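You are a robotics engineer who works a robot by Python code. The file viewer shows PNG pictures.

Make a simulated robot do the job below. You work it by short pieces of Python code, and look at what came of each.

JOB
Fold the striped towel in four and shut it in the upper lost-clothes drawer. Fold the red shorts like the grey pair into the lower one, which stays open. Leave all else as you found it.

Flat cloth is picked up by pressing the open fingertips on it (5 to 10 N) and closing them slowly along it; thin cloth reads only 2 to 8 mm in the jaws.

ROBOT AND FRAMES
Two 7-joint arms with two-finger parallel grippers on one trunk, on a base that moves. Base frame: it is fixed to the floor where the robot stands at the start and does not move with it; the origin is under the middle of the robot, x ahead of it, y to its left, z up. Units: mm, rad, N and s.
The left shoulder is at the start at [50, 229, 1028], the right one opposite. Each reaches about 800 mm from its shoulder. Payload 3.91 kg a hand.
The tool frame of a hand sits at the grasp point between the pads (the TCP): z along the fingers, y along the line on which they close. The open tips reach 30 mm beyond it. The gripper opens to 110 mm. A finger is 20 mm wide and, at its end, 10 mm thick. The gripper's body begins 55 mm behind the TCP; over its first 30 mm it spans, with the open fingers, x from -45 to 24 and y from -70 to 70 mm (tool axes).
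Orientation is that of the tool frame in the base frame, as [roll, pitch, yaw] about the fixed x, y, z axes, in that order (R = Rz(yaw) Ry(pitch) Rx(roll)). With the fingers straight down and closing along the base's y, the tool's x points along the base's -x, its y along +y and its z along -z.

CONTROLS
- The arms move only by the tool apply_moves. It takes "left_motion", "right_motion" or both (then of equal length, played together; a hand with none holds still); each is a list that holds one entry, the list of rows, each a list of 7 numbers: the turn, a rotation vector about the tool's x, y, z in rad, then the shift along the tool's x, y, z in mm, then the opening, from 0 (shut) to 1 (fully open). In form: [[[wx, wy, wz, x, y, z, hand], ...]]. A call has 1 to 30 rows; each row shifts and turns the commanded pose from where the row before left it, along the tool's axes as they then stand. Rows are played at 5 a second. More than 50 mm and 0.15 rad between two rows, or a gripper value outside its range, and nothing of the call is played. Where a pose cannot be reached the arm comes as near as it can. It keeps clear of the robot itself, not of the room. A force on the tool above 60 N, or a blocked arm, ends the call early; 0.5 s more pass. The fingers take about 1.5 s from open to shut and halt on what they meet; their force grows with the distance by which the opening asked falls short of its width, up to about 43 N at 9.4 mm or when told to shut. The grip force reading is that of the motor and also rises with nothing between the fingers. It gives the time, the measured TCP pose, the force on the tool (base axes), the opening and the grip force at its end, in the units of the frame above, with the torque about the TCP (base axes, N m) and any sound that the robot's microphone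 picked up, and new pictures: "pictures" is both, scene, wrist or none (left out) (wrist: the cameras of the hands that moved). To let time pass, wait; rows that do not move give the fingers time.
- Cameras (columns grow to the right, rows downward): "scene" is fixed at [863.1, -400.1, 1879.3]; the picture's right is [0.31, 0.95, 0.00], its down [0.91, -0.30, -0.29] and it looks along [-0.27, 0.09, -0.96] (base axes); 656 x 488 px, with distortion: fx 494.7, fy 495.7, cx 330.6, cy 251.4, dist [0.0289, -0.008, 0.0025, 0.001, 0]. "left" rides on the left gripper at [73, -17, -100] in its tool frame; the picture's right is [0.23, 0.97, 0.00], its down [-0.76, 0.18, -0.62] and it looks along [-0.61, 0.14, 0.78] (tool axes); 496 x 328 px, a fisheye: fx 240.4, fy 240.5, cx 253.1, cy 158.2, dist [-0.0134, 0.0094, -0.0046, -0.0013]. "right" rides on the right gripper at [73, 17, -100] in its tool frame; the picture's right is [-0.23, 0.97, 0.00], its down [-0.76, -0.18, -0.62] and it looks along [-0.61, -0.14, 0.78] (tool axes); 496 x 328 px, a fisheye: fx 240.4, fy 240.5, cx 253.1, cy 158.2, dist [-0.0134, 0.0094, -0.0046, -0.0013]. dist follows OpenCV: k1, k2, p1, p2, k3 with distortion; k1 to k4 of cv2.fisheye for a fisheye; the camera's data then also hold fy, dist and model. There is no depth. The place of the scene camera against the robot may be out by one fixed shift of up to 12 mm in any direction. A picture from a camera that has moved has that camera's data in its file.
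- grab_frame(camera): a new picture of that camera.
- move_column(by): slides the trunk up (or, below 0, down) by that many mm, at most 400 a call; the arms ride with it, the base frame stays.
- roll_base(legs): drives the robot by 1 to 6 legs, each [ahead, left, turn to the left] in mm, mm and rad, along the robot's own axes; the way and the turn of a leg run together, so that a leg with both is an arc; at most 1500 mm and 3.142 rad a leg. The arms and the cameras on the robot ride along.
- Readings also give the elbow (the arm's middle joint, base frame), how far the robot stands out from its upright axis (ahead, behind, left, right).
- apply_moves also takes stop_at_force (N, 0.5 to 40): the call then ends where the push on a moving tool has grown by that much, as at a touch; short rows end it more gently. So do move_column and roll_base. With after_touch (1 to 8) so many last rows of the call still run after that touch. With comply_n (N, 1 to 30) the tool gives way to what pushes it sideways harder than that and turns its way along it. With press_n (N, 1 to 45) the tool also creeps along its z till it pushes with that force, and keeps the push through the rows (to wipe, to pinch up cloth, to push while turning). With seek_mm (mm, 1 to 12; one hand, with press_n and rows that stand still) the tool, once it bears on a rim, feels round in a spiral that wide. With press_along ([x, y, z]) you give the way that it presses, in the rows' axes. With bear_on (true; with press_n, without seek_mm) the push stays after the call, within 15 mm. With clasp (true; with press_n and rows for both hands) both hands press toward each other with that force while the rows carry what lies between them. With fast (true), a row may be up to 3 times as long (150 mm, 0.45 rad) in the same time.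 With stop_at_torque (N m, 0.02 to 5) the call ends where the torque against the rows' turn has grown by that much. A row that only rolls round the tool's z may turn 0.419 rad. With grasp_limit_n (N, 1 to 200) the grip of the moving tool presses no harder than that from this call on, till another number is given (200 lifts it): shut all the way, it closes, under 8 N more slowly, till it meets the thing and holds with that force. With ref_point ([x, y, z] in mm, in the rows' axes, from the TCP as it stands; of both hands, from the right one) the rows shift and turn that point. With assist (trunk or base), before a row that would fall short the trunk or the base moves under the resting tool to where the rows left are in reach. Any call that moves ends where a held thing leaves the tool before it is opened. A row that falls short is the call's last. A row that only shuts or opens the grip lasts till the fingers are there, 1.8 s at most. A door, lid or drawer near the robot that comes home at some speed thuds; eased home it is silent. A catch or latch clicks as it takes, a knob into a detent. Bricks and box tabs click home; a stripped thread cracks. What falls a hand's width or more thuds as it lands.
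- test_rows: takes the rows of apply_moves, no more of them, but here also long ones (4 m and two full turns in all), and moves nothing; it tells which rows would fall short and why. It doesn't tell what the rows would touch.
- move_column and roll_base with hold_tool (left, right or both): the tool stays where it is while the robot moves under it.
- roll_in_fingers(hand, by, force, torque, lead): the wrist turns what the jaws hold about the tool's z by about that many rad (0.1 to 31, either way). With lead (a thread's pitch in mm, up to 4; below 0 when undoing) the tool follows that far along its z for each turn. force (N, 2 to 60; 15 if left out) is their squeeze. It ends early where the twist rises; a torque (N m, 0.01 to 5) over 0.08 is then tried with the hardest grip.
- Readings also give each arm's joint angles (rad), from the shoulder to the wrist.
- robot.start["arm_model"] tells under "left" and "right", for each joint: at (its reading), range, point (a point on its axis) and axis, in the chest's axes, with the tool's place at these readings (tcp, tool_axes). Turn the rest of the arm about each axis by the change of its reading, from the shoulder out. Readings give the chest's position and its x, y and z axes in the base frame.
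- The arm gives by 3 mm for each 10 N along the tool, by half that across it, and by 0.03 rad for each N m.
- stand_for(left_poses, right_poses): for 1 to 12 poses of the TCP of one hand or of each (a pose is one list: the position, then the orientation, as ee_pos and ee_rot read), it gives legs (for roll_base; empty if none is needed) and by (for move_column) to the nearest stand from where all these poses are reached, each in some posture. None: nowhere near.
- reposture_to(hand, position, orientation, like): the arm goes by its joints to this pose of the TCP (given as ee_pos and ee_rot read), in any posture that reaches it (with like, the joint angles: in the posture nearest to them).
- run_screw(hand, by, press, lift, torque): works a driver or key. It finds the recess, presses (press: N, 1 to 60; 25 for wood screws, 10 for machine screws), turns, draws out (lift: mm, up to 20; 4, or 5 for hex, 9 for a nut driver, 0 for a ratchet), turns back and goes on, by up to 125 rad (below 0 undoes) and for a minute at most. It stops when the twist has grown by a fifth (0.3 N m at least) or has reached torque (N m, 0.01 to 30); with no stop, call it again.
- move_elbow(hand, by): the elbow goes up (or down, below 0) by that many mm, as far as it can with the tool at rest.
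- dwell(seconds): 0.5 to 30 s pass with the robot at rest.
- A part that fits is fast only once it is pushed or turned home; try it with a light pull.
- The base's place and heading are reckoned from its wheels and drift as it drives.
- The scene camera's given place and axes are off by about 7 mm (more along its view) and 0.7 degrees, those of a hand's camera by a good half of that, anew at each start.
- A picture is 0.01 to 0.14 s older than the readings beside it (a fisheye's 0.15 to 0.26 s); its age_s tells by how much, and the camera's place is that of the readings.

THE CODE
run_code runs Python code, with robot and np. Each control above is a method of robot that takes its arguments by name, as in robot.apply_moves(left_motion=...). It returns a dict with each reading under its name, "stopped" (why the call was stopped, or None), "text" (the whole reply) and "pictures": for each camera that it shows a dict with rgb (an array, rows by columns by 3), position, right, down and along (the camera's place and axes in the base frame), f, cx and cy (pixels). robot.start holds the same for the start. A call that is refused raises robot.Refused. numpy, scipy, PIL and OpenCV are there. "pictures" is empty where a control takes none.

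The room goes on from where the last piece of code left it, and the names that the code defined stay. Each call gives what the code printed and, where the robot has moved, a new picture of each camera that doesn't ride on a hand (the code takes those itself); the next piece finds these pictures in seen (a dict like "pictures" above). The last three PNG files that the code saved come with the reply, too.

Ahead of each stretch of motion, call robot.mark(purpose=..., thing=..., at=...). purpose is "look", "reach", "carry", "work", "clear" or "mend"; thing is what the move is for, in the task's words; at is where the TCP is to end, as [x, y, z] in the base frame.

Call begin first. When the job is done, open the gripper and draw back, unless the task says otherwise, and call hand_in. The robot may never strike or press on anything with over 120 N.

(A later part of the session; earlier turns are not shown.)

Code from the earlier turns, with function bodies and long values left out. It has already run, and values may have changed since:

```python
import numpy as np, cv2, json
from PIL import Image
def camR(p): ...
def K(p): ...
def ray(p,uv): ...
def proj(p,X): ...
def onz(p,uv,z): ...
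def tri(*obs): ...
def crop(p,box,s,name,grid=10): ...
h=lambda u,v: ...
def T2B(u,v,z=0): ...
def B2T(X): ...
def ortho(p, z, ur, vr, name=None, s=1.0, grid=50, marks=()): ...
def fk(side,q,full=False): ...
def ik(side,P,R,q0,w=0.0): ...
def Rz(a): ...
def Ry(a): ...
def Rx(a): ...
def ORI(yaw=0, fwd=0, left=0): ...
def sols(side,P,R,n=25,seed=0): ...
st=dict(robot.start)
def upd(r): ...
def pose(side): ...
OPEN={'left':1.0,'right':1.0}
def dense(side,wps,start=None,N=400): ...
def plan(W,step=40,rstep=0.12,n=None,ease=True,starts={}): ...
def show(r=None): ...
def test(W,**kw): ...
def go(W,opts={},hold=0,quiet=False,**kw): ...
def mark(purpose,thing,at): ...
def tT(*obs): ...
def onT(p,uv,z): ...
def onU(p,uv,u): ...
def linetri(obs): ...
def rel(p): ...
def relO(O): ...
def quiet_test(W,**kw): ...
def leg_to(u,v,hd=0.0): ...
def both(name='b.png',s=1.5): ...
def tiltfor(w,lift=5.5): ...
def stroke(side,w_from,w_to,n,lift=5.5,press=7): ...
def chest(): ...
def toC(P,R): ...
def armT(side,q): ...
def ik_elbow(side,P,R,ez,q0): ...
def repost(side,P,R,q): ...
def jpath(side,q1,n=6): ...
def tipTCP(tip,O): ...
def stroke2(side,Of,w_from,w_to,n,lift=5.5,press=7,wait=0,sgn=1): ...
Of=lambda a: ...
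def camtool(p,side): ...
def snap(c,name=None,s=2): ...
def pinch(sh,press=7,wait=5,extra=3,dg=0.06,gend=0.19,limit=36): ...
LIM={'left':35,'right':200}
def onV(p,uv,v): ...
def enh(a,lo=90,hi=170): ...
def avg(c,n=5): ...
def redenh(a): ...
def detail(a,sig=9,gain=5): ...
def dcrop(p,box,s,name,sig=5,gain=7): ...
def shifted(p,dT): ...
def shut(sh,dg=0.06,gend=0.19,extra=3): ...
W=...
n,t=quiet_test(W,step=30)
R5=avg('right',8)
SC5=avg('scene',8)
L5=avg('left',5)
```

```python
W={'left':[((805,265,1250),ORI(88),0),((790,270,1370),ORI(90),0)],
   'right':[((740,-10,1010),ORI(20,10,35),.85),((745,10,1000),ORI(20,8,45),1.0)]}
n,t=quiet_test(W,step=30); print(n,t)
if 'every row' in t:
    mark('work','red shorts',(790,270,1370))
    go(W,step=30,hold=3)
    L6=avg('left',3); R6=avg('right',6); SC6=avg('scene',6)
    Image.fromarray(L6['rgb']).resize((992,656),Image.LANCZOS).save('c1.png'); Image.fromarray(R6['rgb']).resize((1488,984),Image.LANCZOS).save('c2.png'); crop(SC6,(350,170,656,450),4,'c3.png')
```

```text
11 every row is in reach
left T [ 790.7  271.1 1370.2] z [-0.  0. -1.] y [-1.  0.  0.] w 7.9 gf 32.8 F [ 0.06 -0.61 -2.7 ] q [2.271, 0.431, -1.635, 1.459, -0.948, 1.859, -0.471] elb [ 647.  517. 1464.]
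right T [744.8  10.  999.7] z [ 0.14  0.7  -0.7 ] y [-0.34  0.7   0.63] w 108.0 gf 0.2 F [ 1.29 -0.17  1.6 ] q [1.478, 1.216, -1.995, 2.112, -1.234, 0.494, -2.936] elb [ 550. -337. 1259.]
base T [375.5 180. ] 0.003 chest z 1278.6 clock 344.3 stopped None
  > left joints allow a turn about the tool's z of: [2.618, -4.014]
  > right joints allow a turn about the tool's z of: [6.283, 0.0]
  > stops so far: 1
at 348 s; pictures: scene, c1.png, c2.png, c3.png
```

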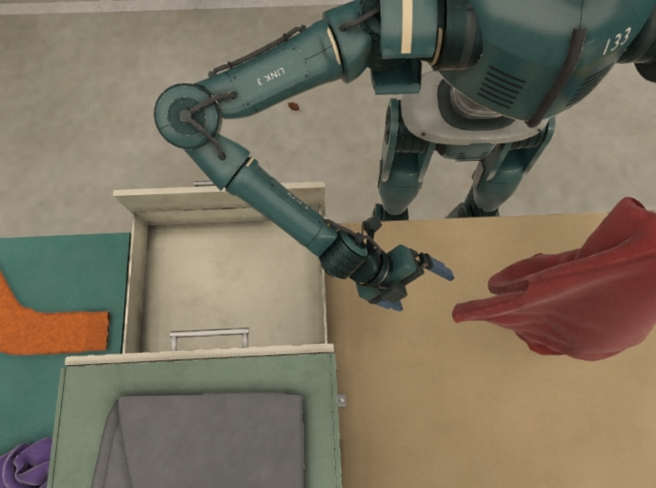

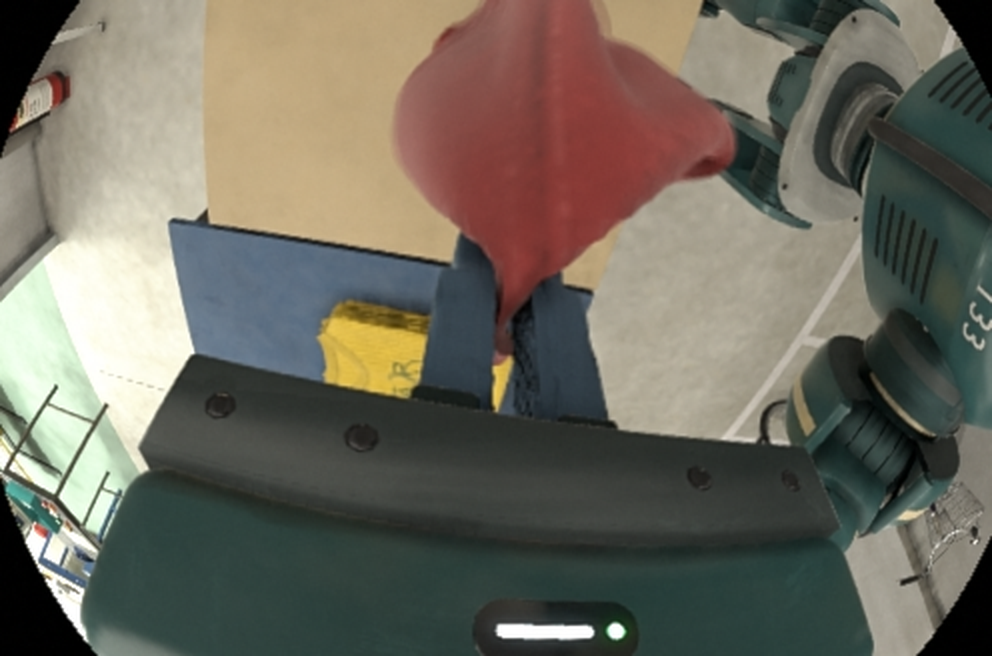

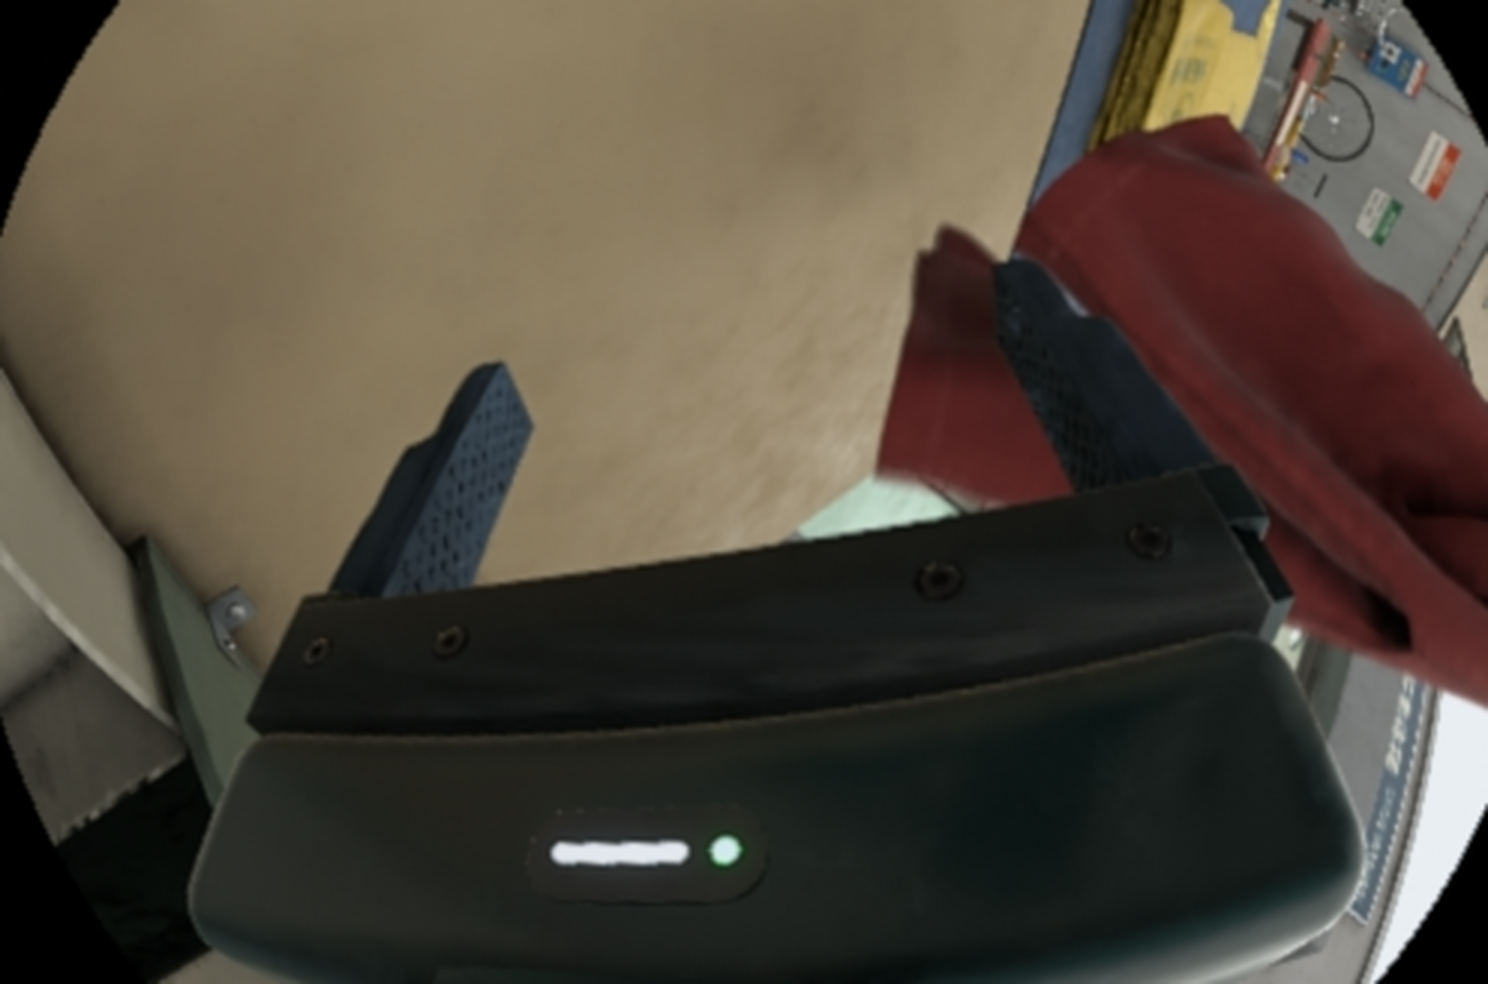

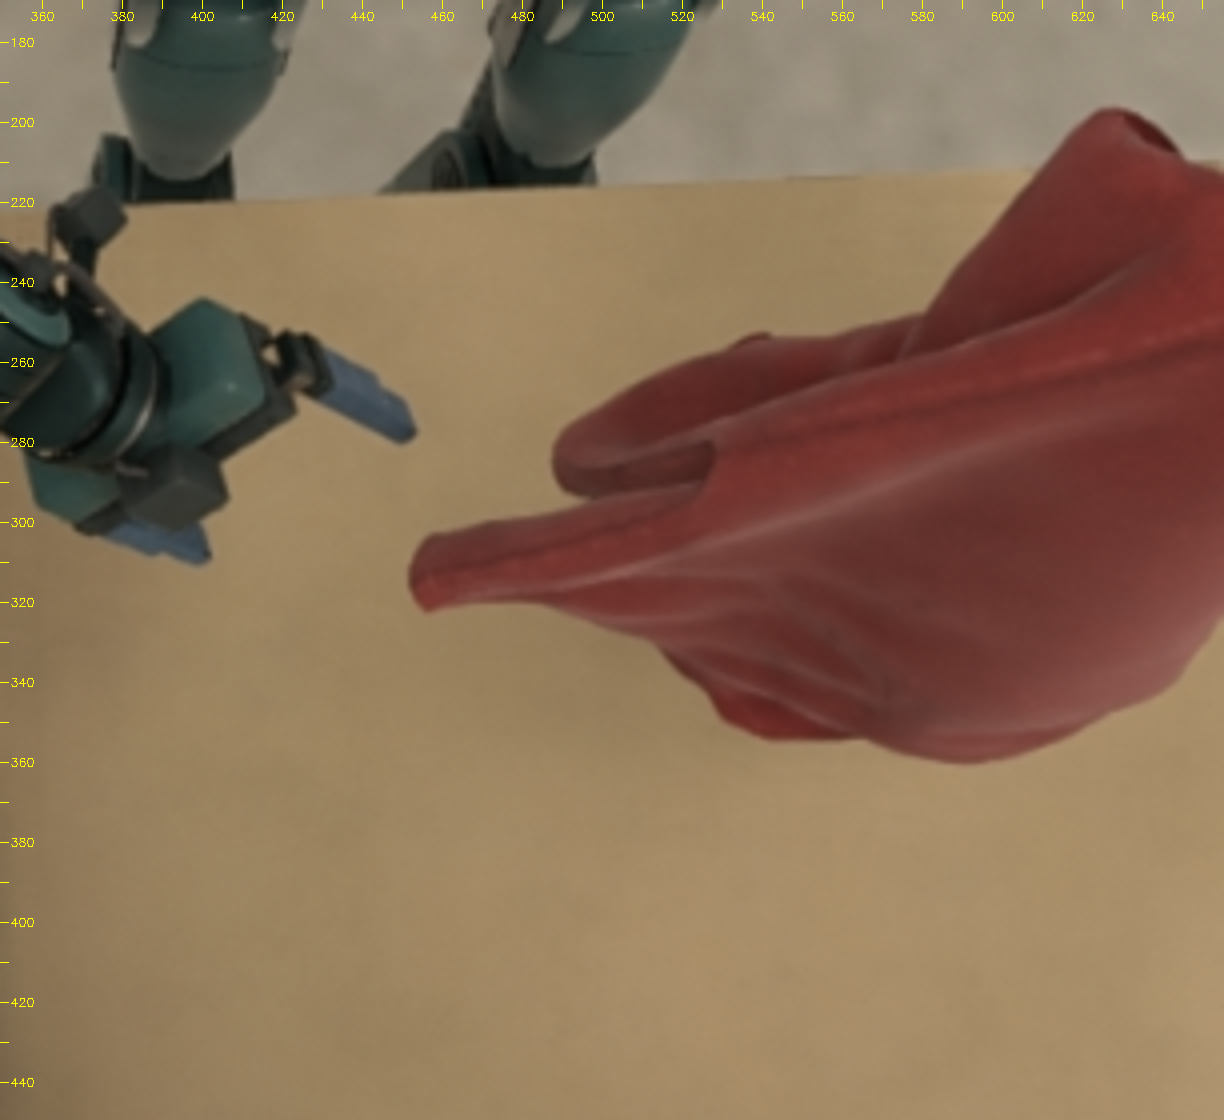

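```python
OG=ORI(-90,0,80)
W={'right':[((760,10,1015),ORI(-35,4,60),1.0),((775,40,1030),OG,1.0)]}
n,t=quiet_test(W,step=30); print(n,t)
print(quiet_test({'right':W['right']+[((775,230,1000),OG,1.0)]}))
```

```text
21 every row is in reach
(26, 'every row is in reach')
at 348 s; pictures: scene
```

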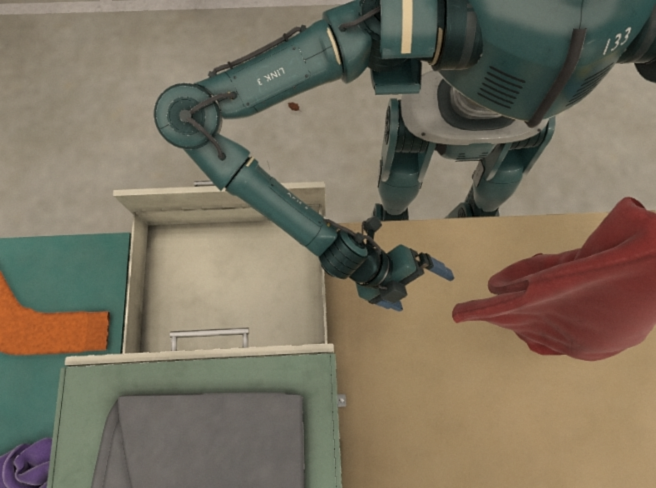

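```python
def HZ(az,dip): return Rz(np.radians(az))@ORI(-90,0,90-dip)   # fingers toward +v turned by az, camera on top
OG=HZ(-18,10)
W={'right':[((750,15,1015),ORI(-35,10,58),1.0),((750,45,1035),OG,1.0)]}
n,t=quiet_test(W,step=30); print(n,t)
if 'every row' in t:
    mark('reach','red shorts',(770,200,980))
    go(W,step=30)
    R6=avg('right',3); SC6=avg('scene',3); L6=snap('left')
    Image.fromarray(R6['rgb']).resize((1488,984),Image.LANCZOS).save('c2.png'); crop(SC6,(400,170,656,400),5,'c3.png')
```

```text
22 every row is in reach
left T [ 790.8  271.1 1369.9] z [-0.  0. -1.] y [-1.  0.  0.] w 7.9 gf 32.6 F [-0.04 -0.63 -2.6 ] q [2.269, 0.431, -1.635, 1.461, -0.949, 1.859, -0.471] elb [ 647.  517. 1464.]
right T [ 750.1   45.3 1034.8] z [ 0.31  0.94 -0.17] y [ 0.95 -0.31 -0.  ] w 108.0 gf 0.1 F [2.08 0.36 2.2 ] q [0.967, 1.236, -1.646, 2.056, 0.204, 0.401, -2.384] elb [ 524. -339. 1209.]
base T [375.5 180. ] 0.003 chest z 1278.8 clock 352.8 stopped None
  > right joints allow a turn about the tool's z of: [5.934, -1.745]
  > stops so far: 1
at 353 s; pictures: scene, c2.png, c3.png
```

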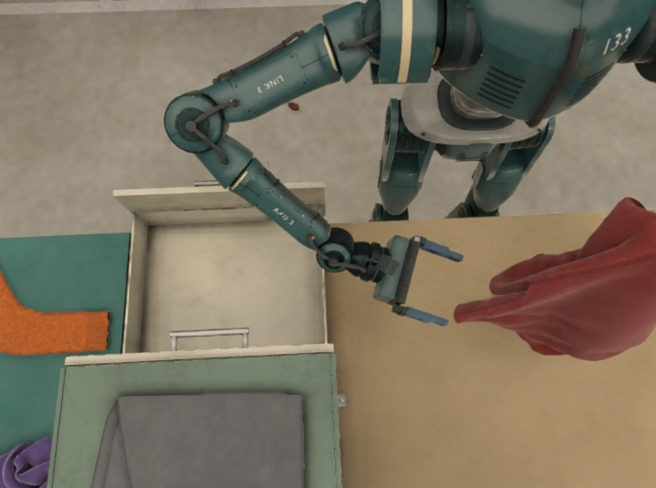

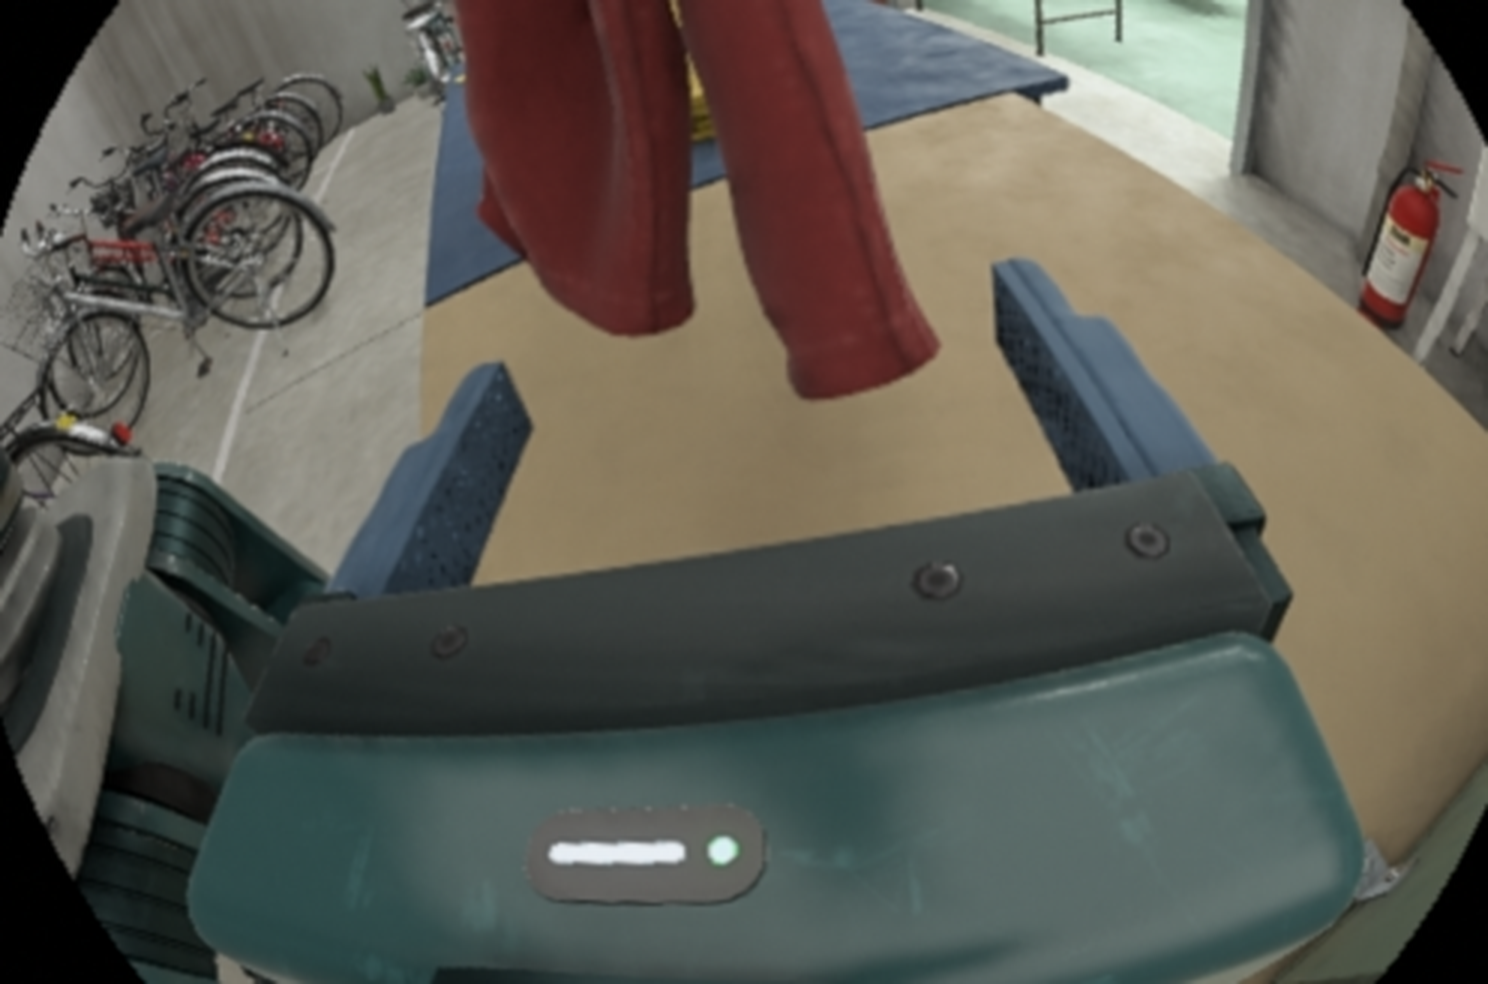

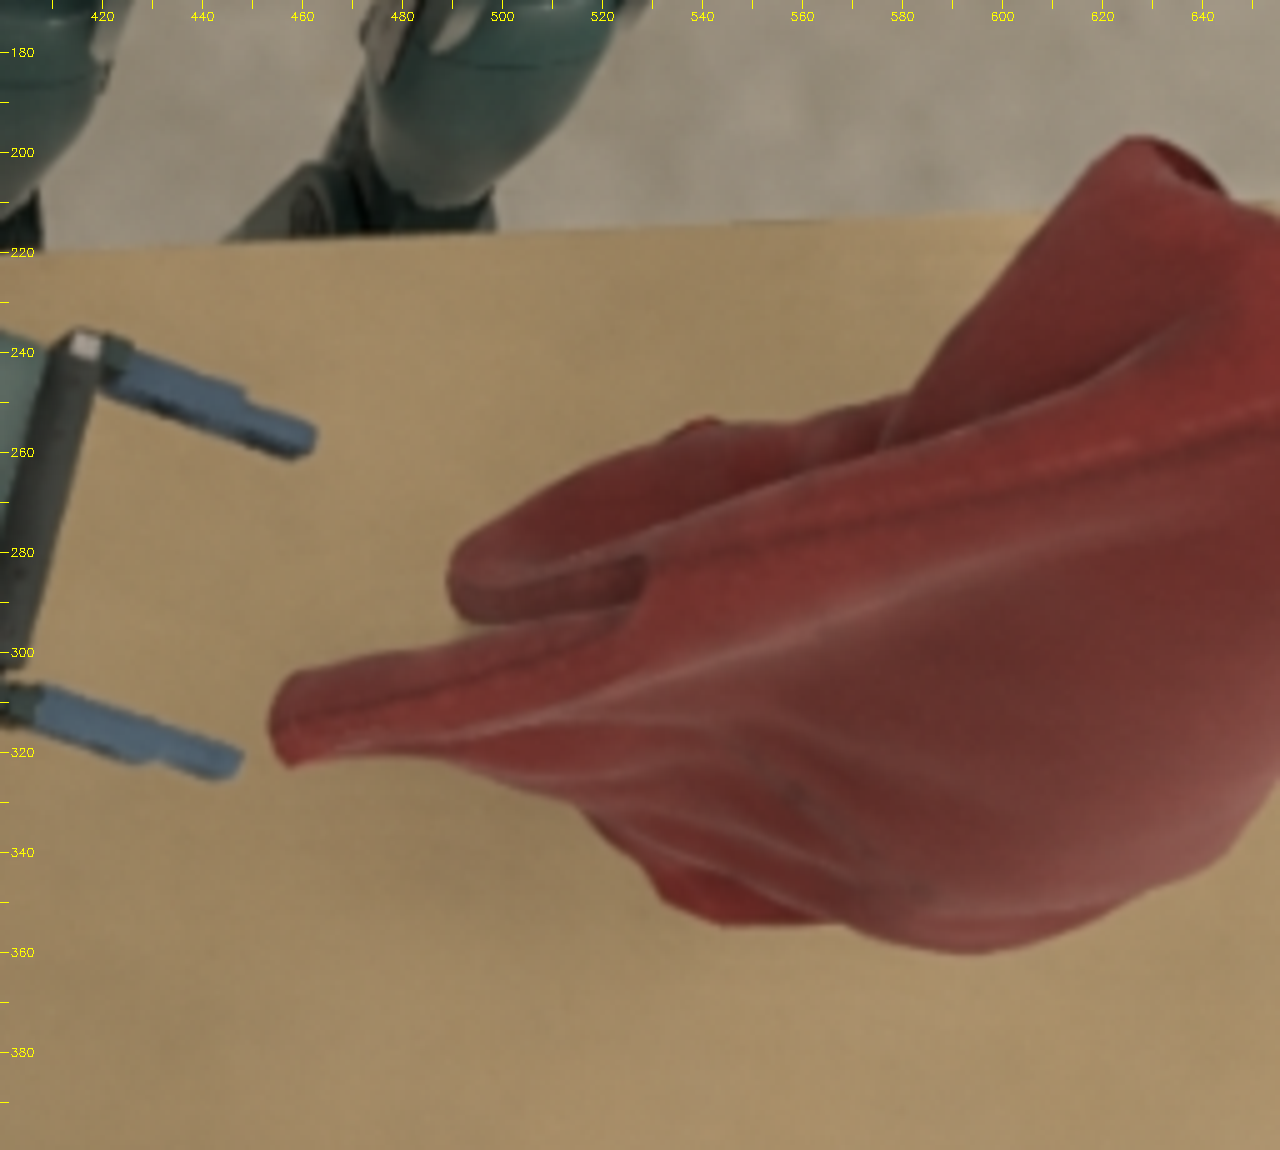

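```python
print('far',tT((R6,(302.7,124)),(SC6,(453.3,315))),'near',tT((R6,(219,111)),(SC6,(490,289))))
print('far side pts',tT((R6,(313,116)),(SC6,(457.5,323))),tT((R6,(268,132)),(SC6,(458,305))))
print('near outer corner',tT((R6,(159.5,71)),(SC6,(541,253.5))))
for z in (1000,1050,1100,1150): print(z,onT(SC6,(529,283),z))
def match(pa,uva,pb,poly):
    poly=np.array(poly,float); t=np.linspace(0,len(poly)-1,200); best=None
    for x,y in zip(np.interp(t,range(len(poly)),poly[:,0]),np.interp(t,range(len(poly)),poly[:,1])):
        X,e=tT((pa,uva),(pb,(x,y)))
        if best is None or e[0]<best[1][0]: best=(X,e,(round(x,1),round(y,1)))
    return best
dcrop(R6,(140,0,330,145),7,'c1.png')
```

```text
far (array([ 799. ,   67.9, 1004.6]), [5.6, 5.6]) near (array([751. , 140.8, 994.7]), [6.8, 6.8])
far side pts (array([ 812.5,   75.3, 1000.3]), [6.2, 6.2]) (array([777.9,  80.4, 998.4]), [7.8, 7.8])
near outer corner (array([ 701.8,  227.6, 1027.1]), [2.4, 2.4])
1000 [ 751.   208.7 1000. ]
1050 [ 761.7  187.7 1050. ]
1100 [ 772.3  166.8 1100. ]
1150 [ 782.9  145.8 1150. ]
at 353 s; pictures: c1.png
```

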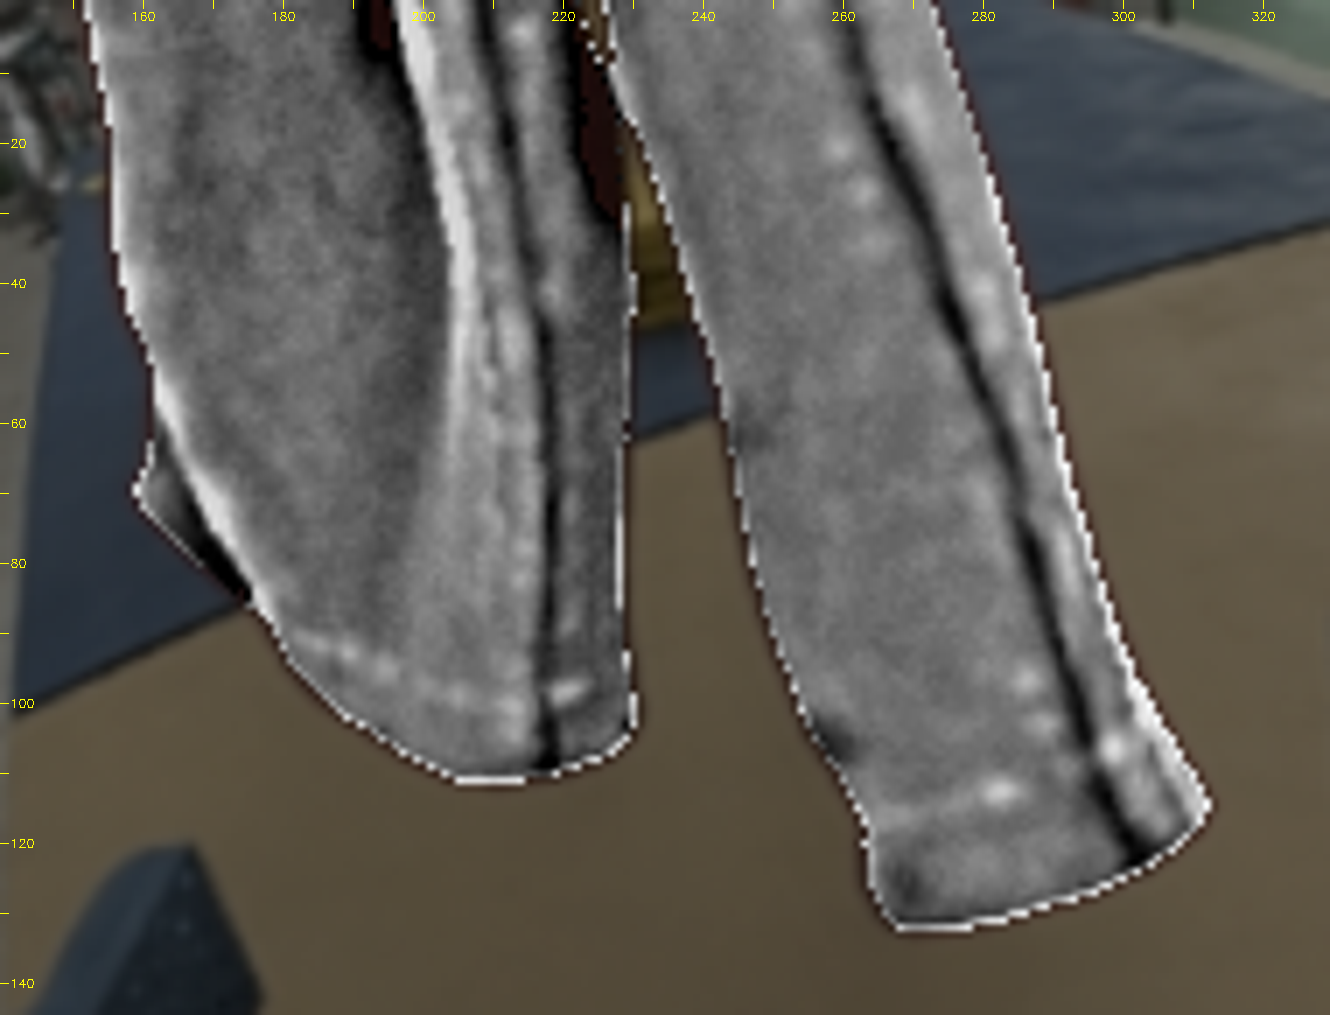

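```python
W={'right':[((755,35,1085),HZ(-12,12),.95),((768,75,1150),HZ(-4,15),.8)]}
n,t=quiet_test(W,step=30); print(n,t)
if 'every row' in t:
    mark('reach','red shorts',(772,175,1120))
    go(W,step=30)
    R7=avg('right',4); SC7=avg('scene',4)
    Image.fromarray(R7['rgb']).resize((1488,984),Image.LANCZOS).save('c2.png'); dcrop(SC7,(470,220,620,340),8,'c3.png',sig=3); dcrop(R7,(140,0,350,180),6,'c1.png')
```

```text
6 every row is in reach
left T [ 790.7  271.  1369.9] z [-0.  0. -1.] y [-1.  0.  0.] w 7.9 gf 32.6 F [ 0.06 -0.61 -2.5 ] q [2.269, 0.431, -1.635, 1.463, -0.949, 1.857, -0.469] elb [ 648.  518. 1465.]
right T [ 768.    74.9 1150.7] z [ 0.07  0.96 -0.26] y [ 1.   -0.07  0.01] w 88.0 gf 0.0 F [1.75 0.06 2.2 ] q [1.593, 1.162, -1.871, 2.079, -0.232, 0.55, -1.623] elb [ 566. -329. 1277.]
base T [375.5 180. ] 0.003 chest z 1279.3 clock 354.5 stopped None
  > right joints allow a turn about the tool's z of: [5.236, -2.094]
  > stops so far: 1
at 354 s; pictures: scene, c2.png, c3.png, c1.png
```

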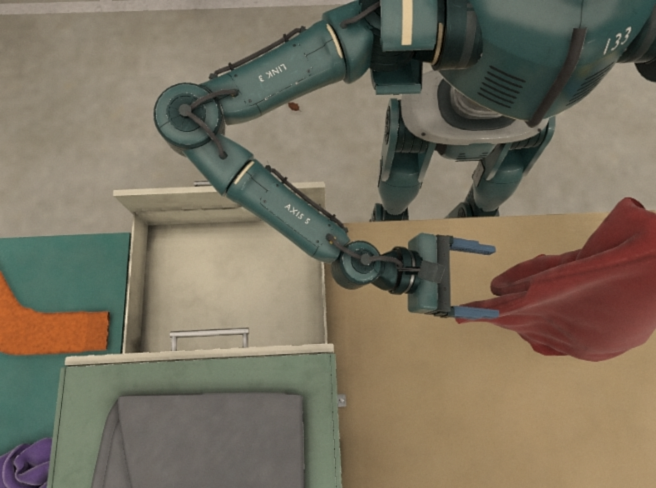

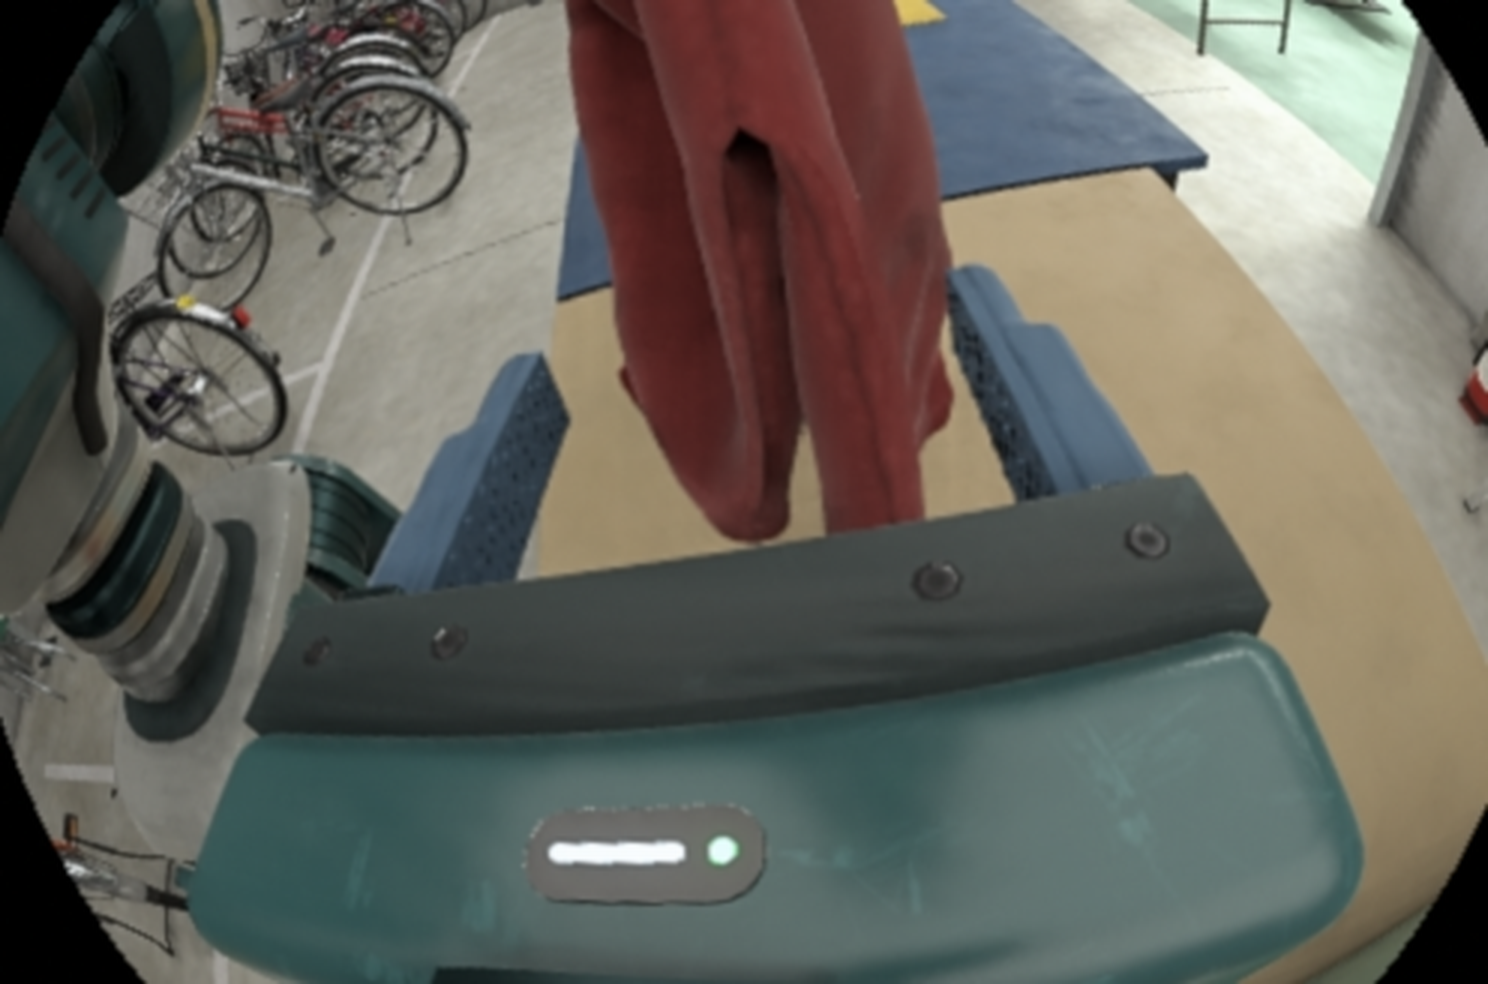

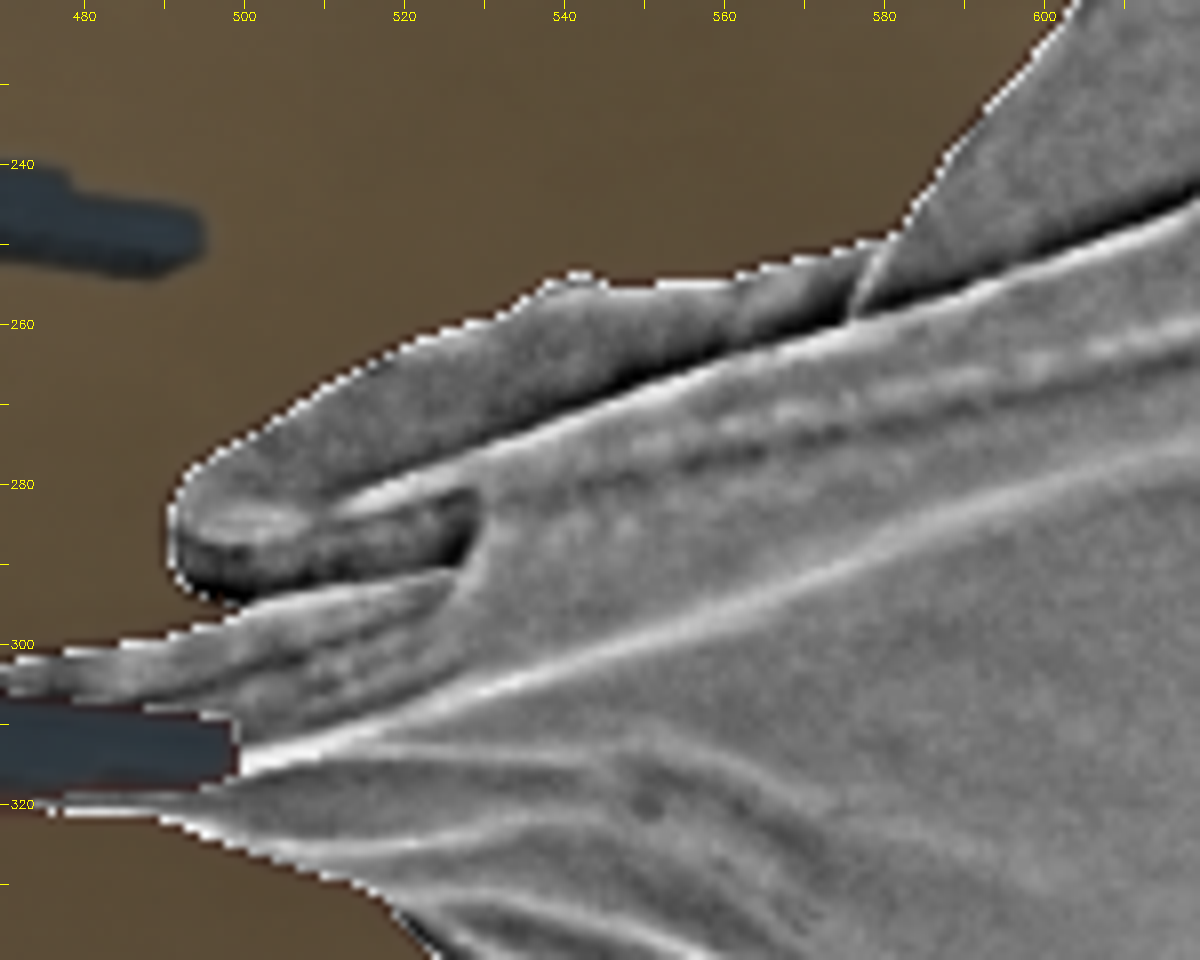

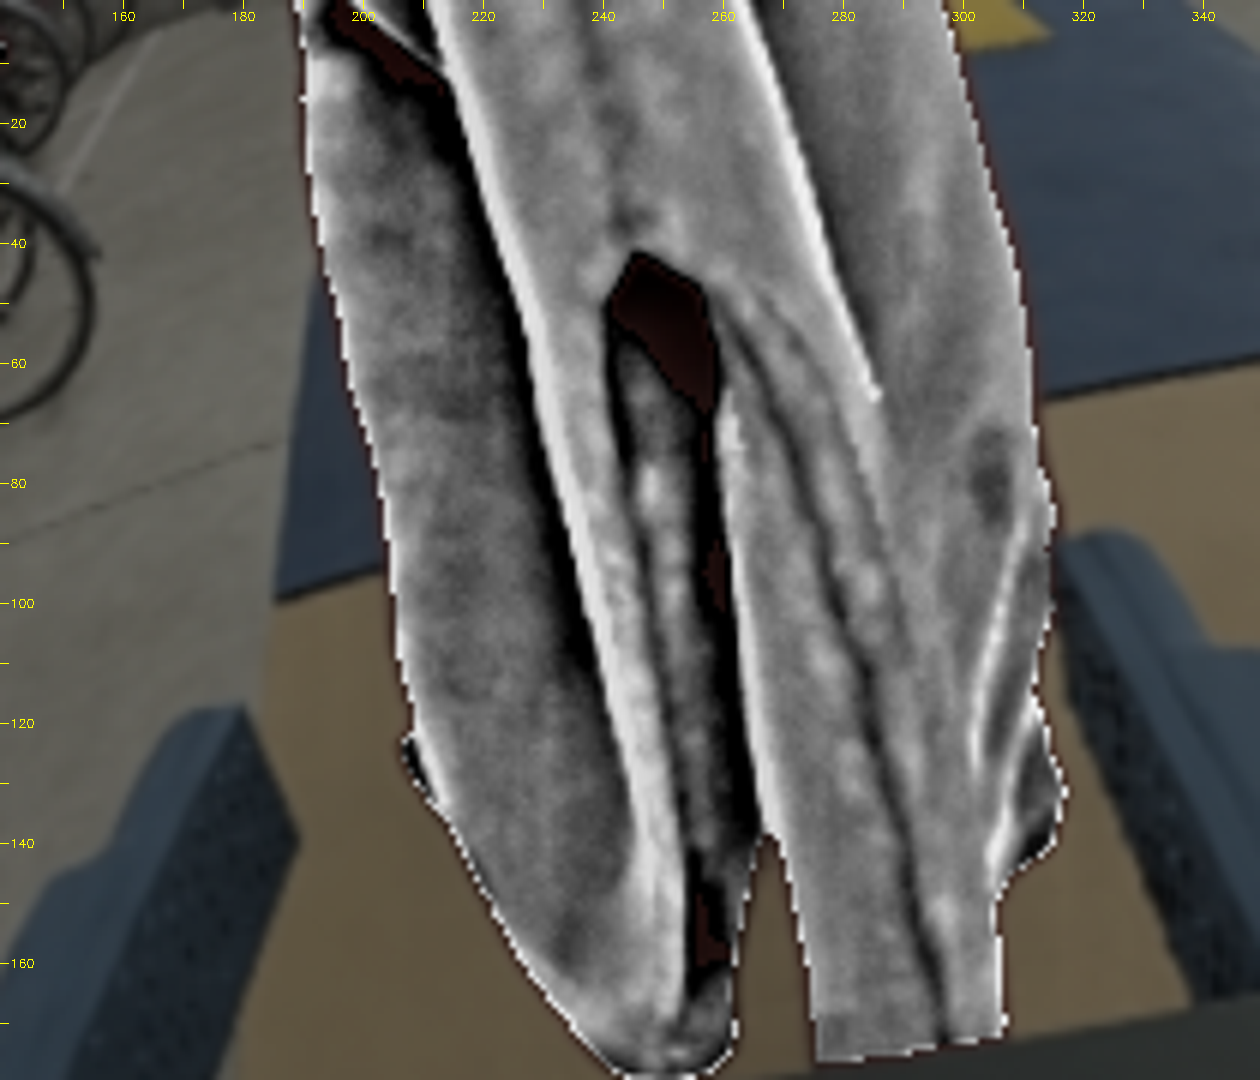

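```python
X,e=tT((R7,(245,42)),(SC7,(529.5,282))); print(X,e)
# point on the right camera's own ray nearest to X
a=B2T(R7['position']); b=B2T(onz(R7,(252,50),X[2]-5)); print(a,b)
X2,e=tT((R7,(289,130)),(SC7,(495,304))); print('far inseam',X2,e)
print(match(R7,(238,0),SC7,[(530,282),(560,277),(600,268),(650,254)]))
```

```text
[ 783.4  136.3 1176.9] [3.7, 3.7]
[ 781.08   -9.37 1246.32] [ 782.83  134.38 1171.9 ]
far inseam [ 800.2  106.4 1113.1] [6.2, 6.2]
(array([ 783. ,  186.8, 1194.1]), [0.0, 0.0], (np.float64(570.1), np.float64(274.7)))
at 354 s; pictures: none, as the robot has not moved
```

```python
OG=HZ(0,24)
W={'right':[((780,95,1172),HZ(-1,21),.8),((783,122,1167),OG,.75)]}
n,t=quiet_test(W,step=20); print(n,t)
if 'every row' in t:
    go(W,step=20)
    R8=avg('right',3); SC8=avg('scene',2)
    Image.fromarray(R8['rgb']).resize((1488,984),Image.LANCZOS).save('c2.png'); crop(SC8,(440,220,620,350),6,'c3.png')
```

```text
5 every row is in reach
left T [ 790.8  270.8 1370. ] z [-0.  0. -1.] y [-1.  0.  0.] w 7.9 gf 32.9 F [-0.35 -0.61 -2.5 ] q [2.271, 0.429, -1.635, 1.457, -0.948, 1.861, -0.471] elb [ 647.  517. 1464.]
right T [ 783.   122.1 1166.2] z [-0.    0.92 -0.4 ] y [ 1.  0. -0.] w 82.4 gf 0.1 F [ 1.7  -0.16  2.  ] q [1.822, 0.939, -1.995, 2.014, -0.342, 0.527, -1.365] elb [ 619. -291. 1319.]
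base T [375.5 180. ] 0.003 chest z 1278.2 clock 356.0 stopped None
  > right joints allow a turn about the tool's z of: [5.061, -2.094]
  > stops so far: 1
at 356 s; pictures: scene, c2.png, c3.png
```

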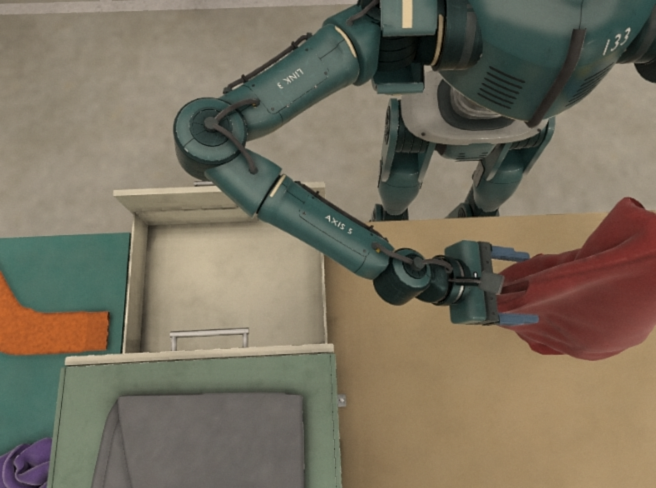

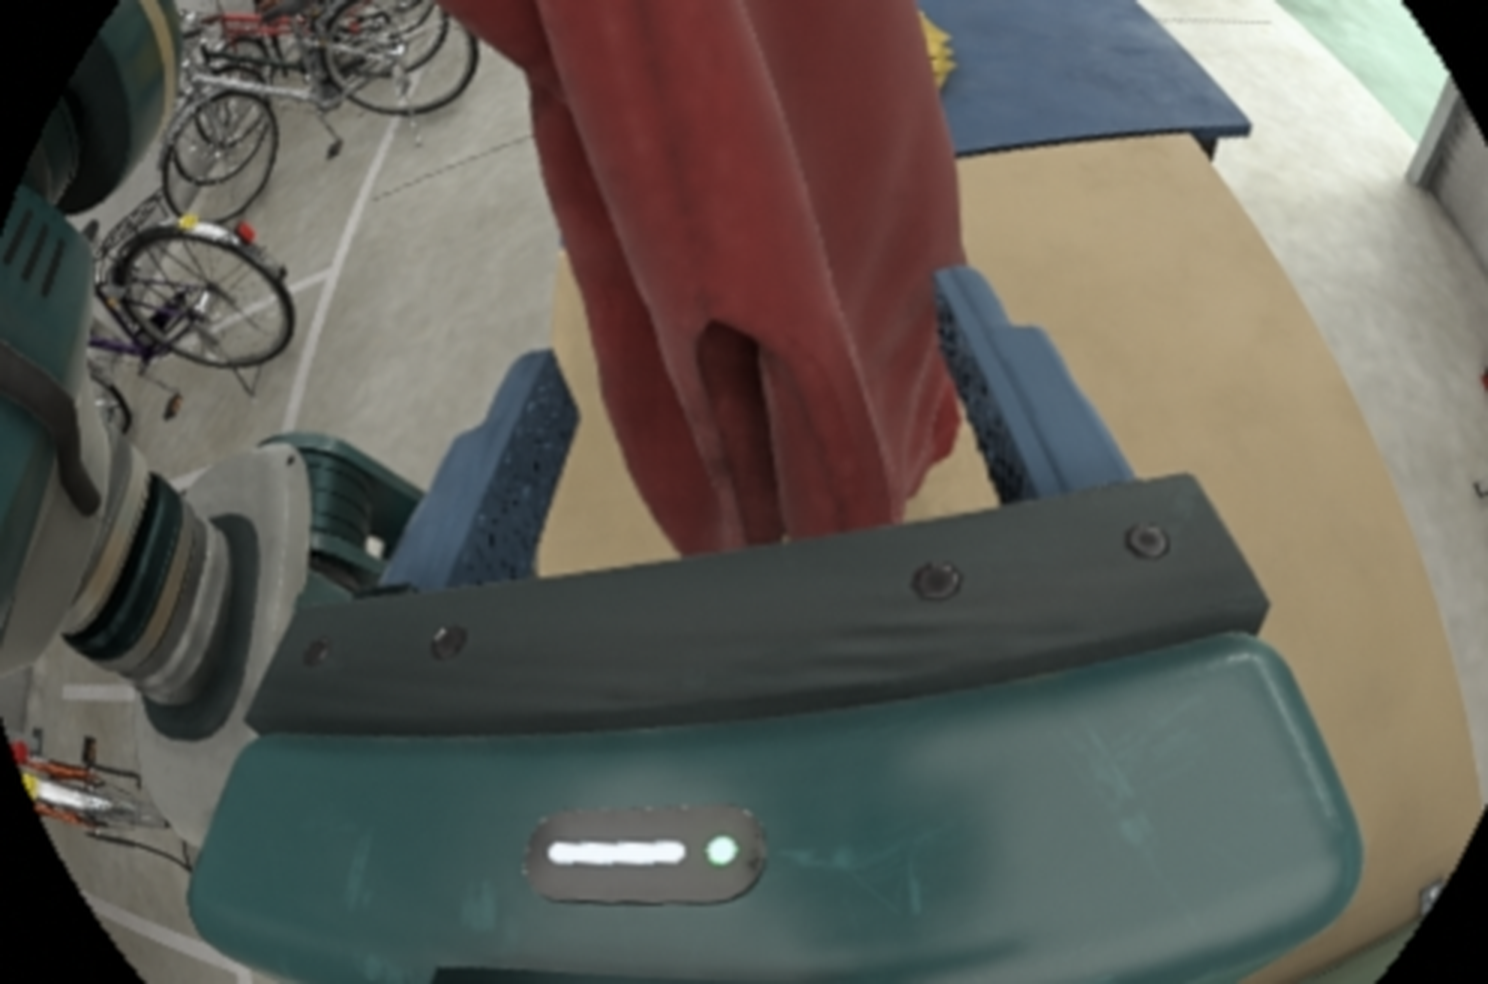

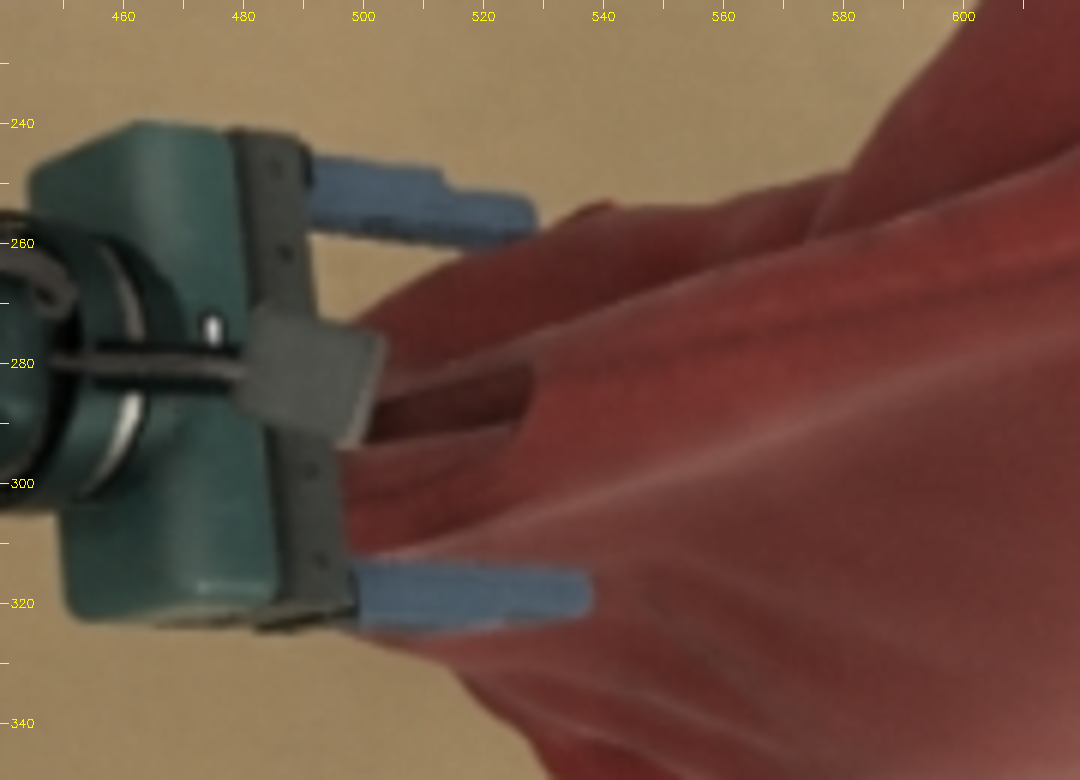

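```python
X,e=tT((R7,(246,42)),(R8,(237.5,106.5))); print(X,e)
P,R=pose('right'); print('in tool',R.T@(X-P))
print(tT((R8,(237.5,106.5)),(SC8,(528.5,281.5))))
```

```text
[ 780.8  139.9 1176. ] [0.4, 0.4]
in tool [16.11 -2.27 12.3 ]
(array([ 785.9,  130.5, 1186. ]), [2.4, 2.4])
at 356 s; pictures: none, as the robot has not moved
```

```python
P,R=pose('right'); T=P+R@np.array([6,0,24.])
go({'right':[(T,OG,.7)]},step=15,quiet=True)
shut({'right':(0,0,0)},dg=.1,gend=.25)
R8=avg('right',2); Image.fromarray(R8['rgb']).resize((1488,984),Image.LANCZOS).save('c2.png')
```

```text
left T [ 790.8  271.  1369.9] z [-0.  0. -1.] y [-1.  0.  0.] w 7.9 gf 32.6 F [-0.16 -0.56 -2.9 ] q [2.271, 0.429, -1.635, 1.457, -0.948, 1.861, -0.471] elb [ 647.  517. 1464.]
right T [ 783.1  146.8 1162.3] z [-0.    0.91 -0.41] y [ 1.  0. -0.] w 4.2 gf 43.4 F [1.72 0.16 1.9 ] q [1.812, 0.864, -1.99, 2.009, -0.353, 0.463, -1.335] elb [ 637. -276. 1321.]
base T [375.5 180. ] 0.003 chest z 1278.2 clock 360.6 stopped None
  > right joints allow a turn about the tool's z of: [5.236, -2.269]
  > stops so far: 1
at 361 s; pictures: scene, c2.png
```

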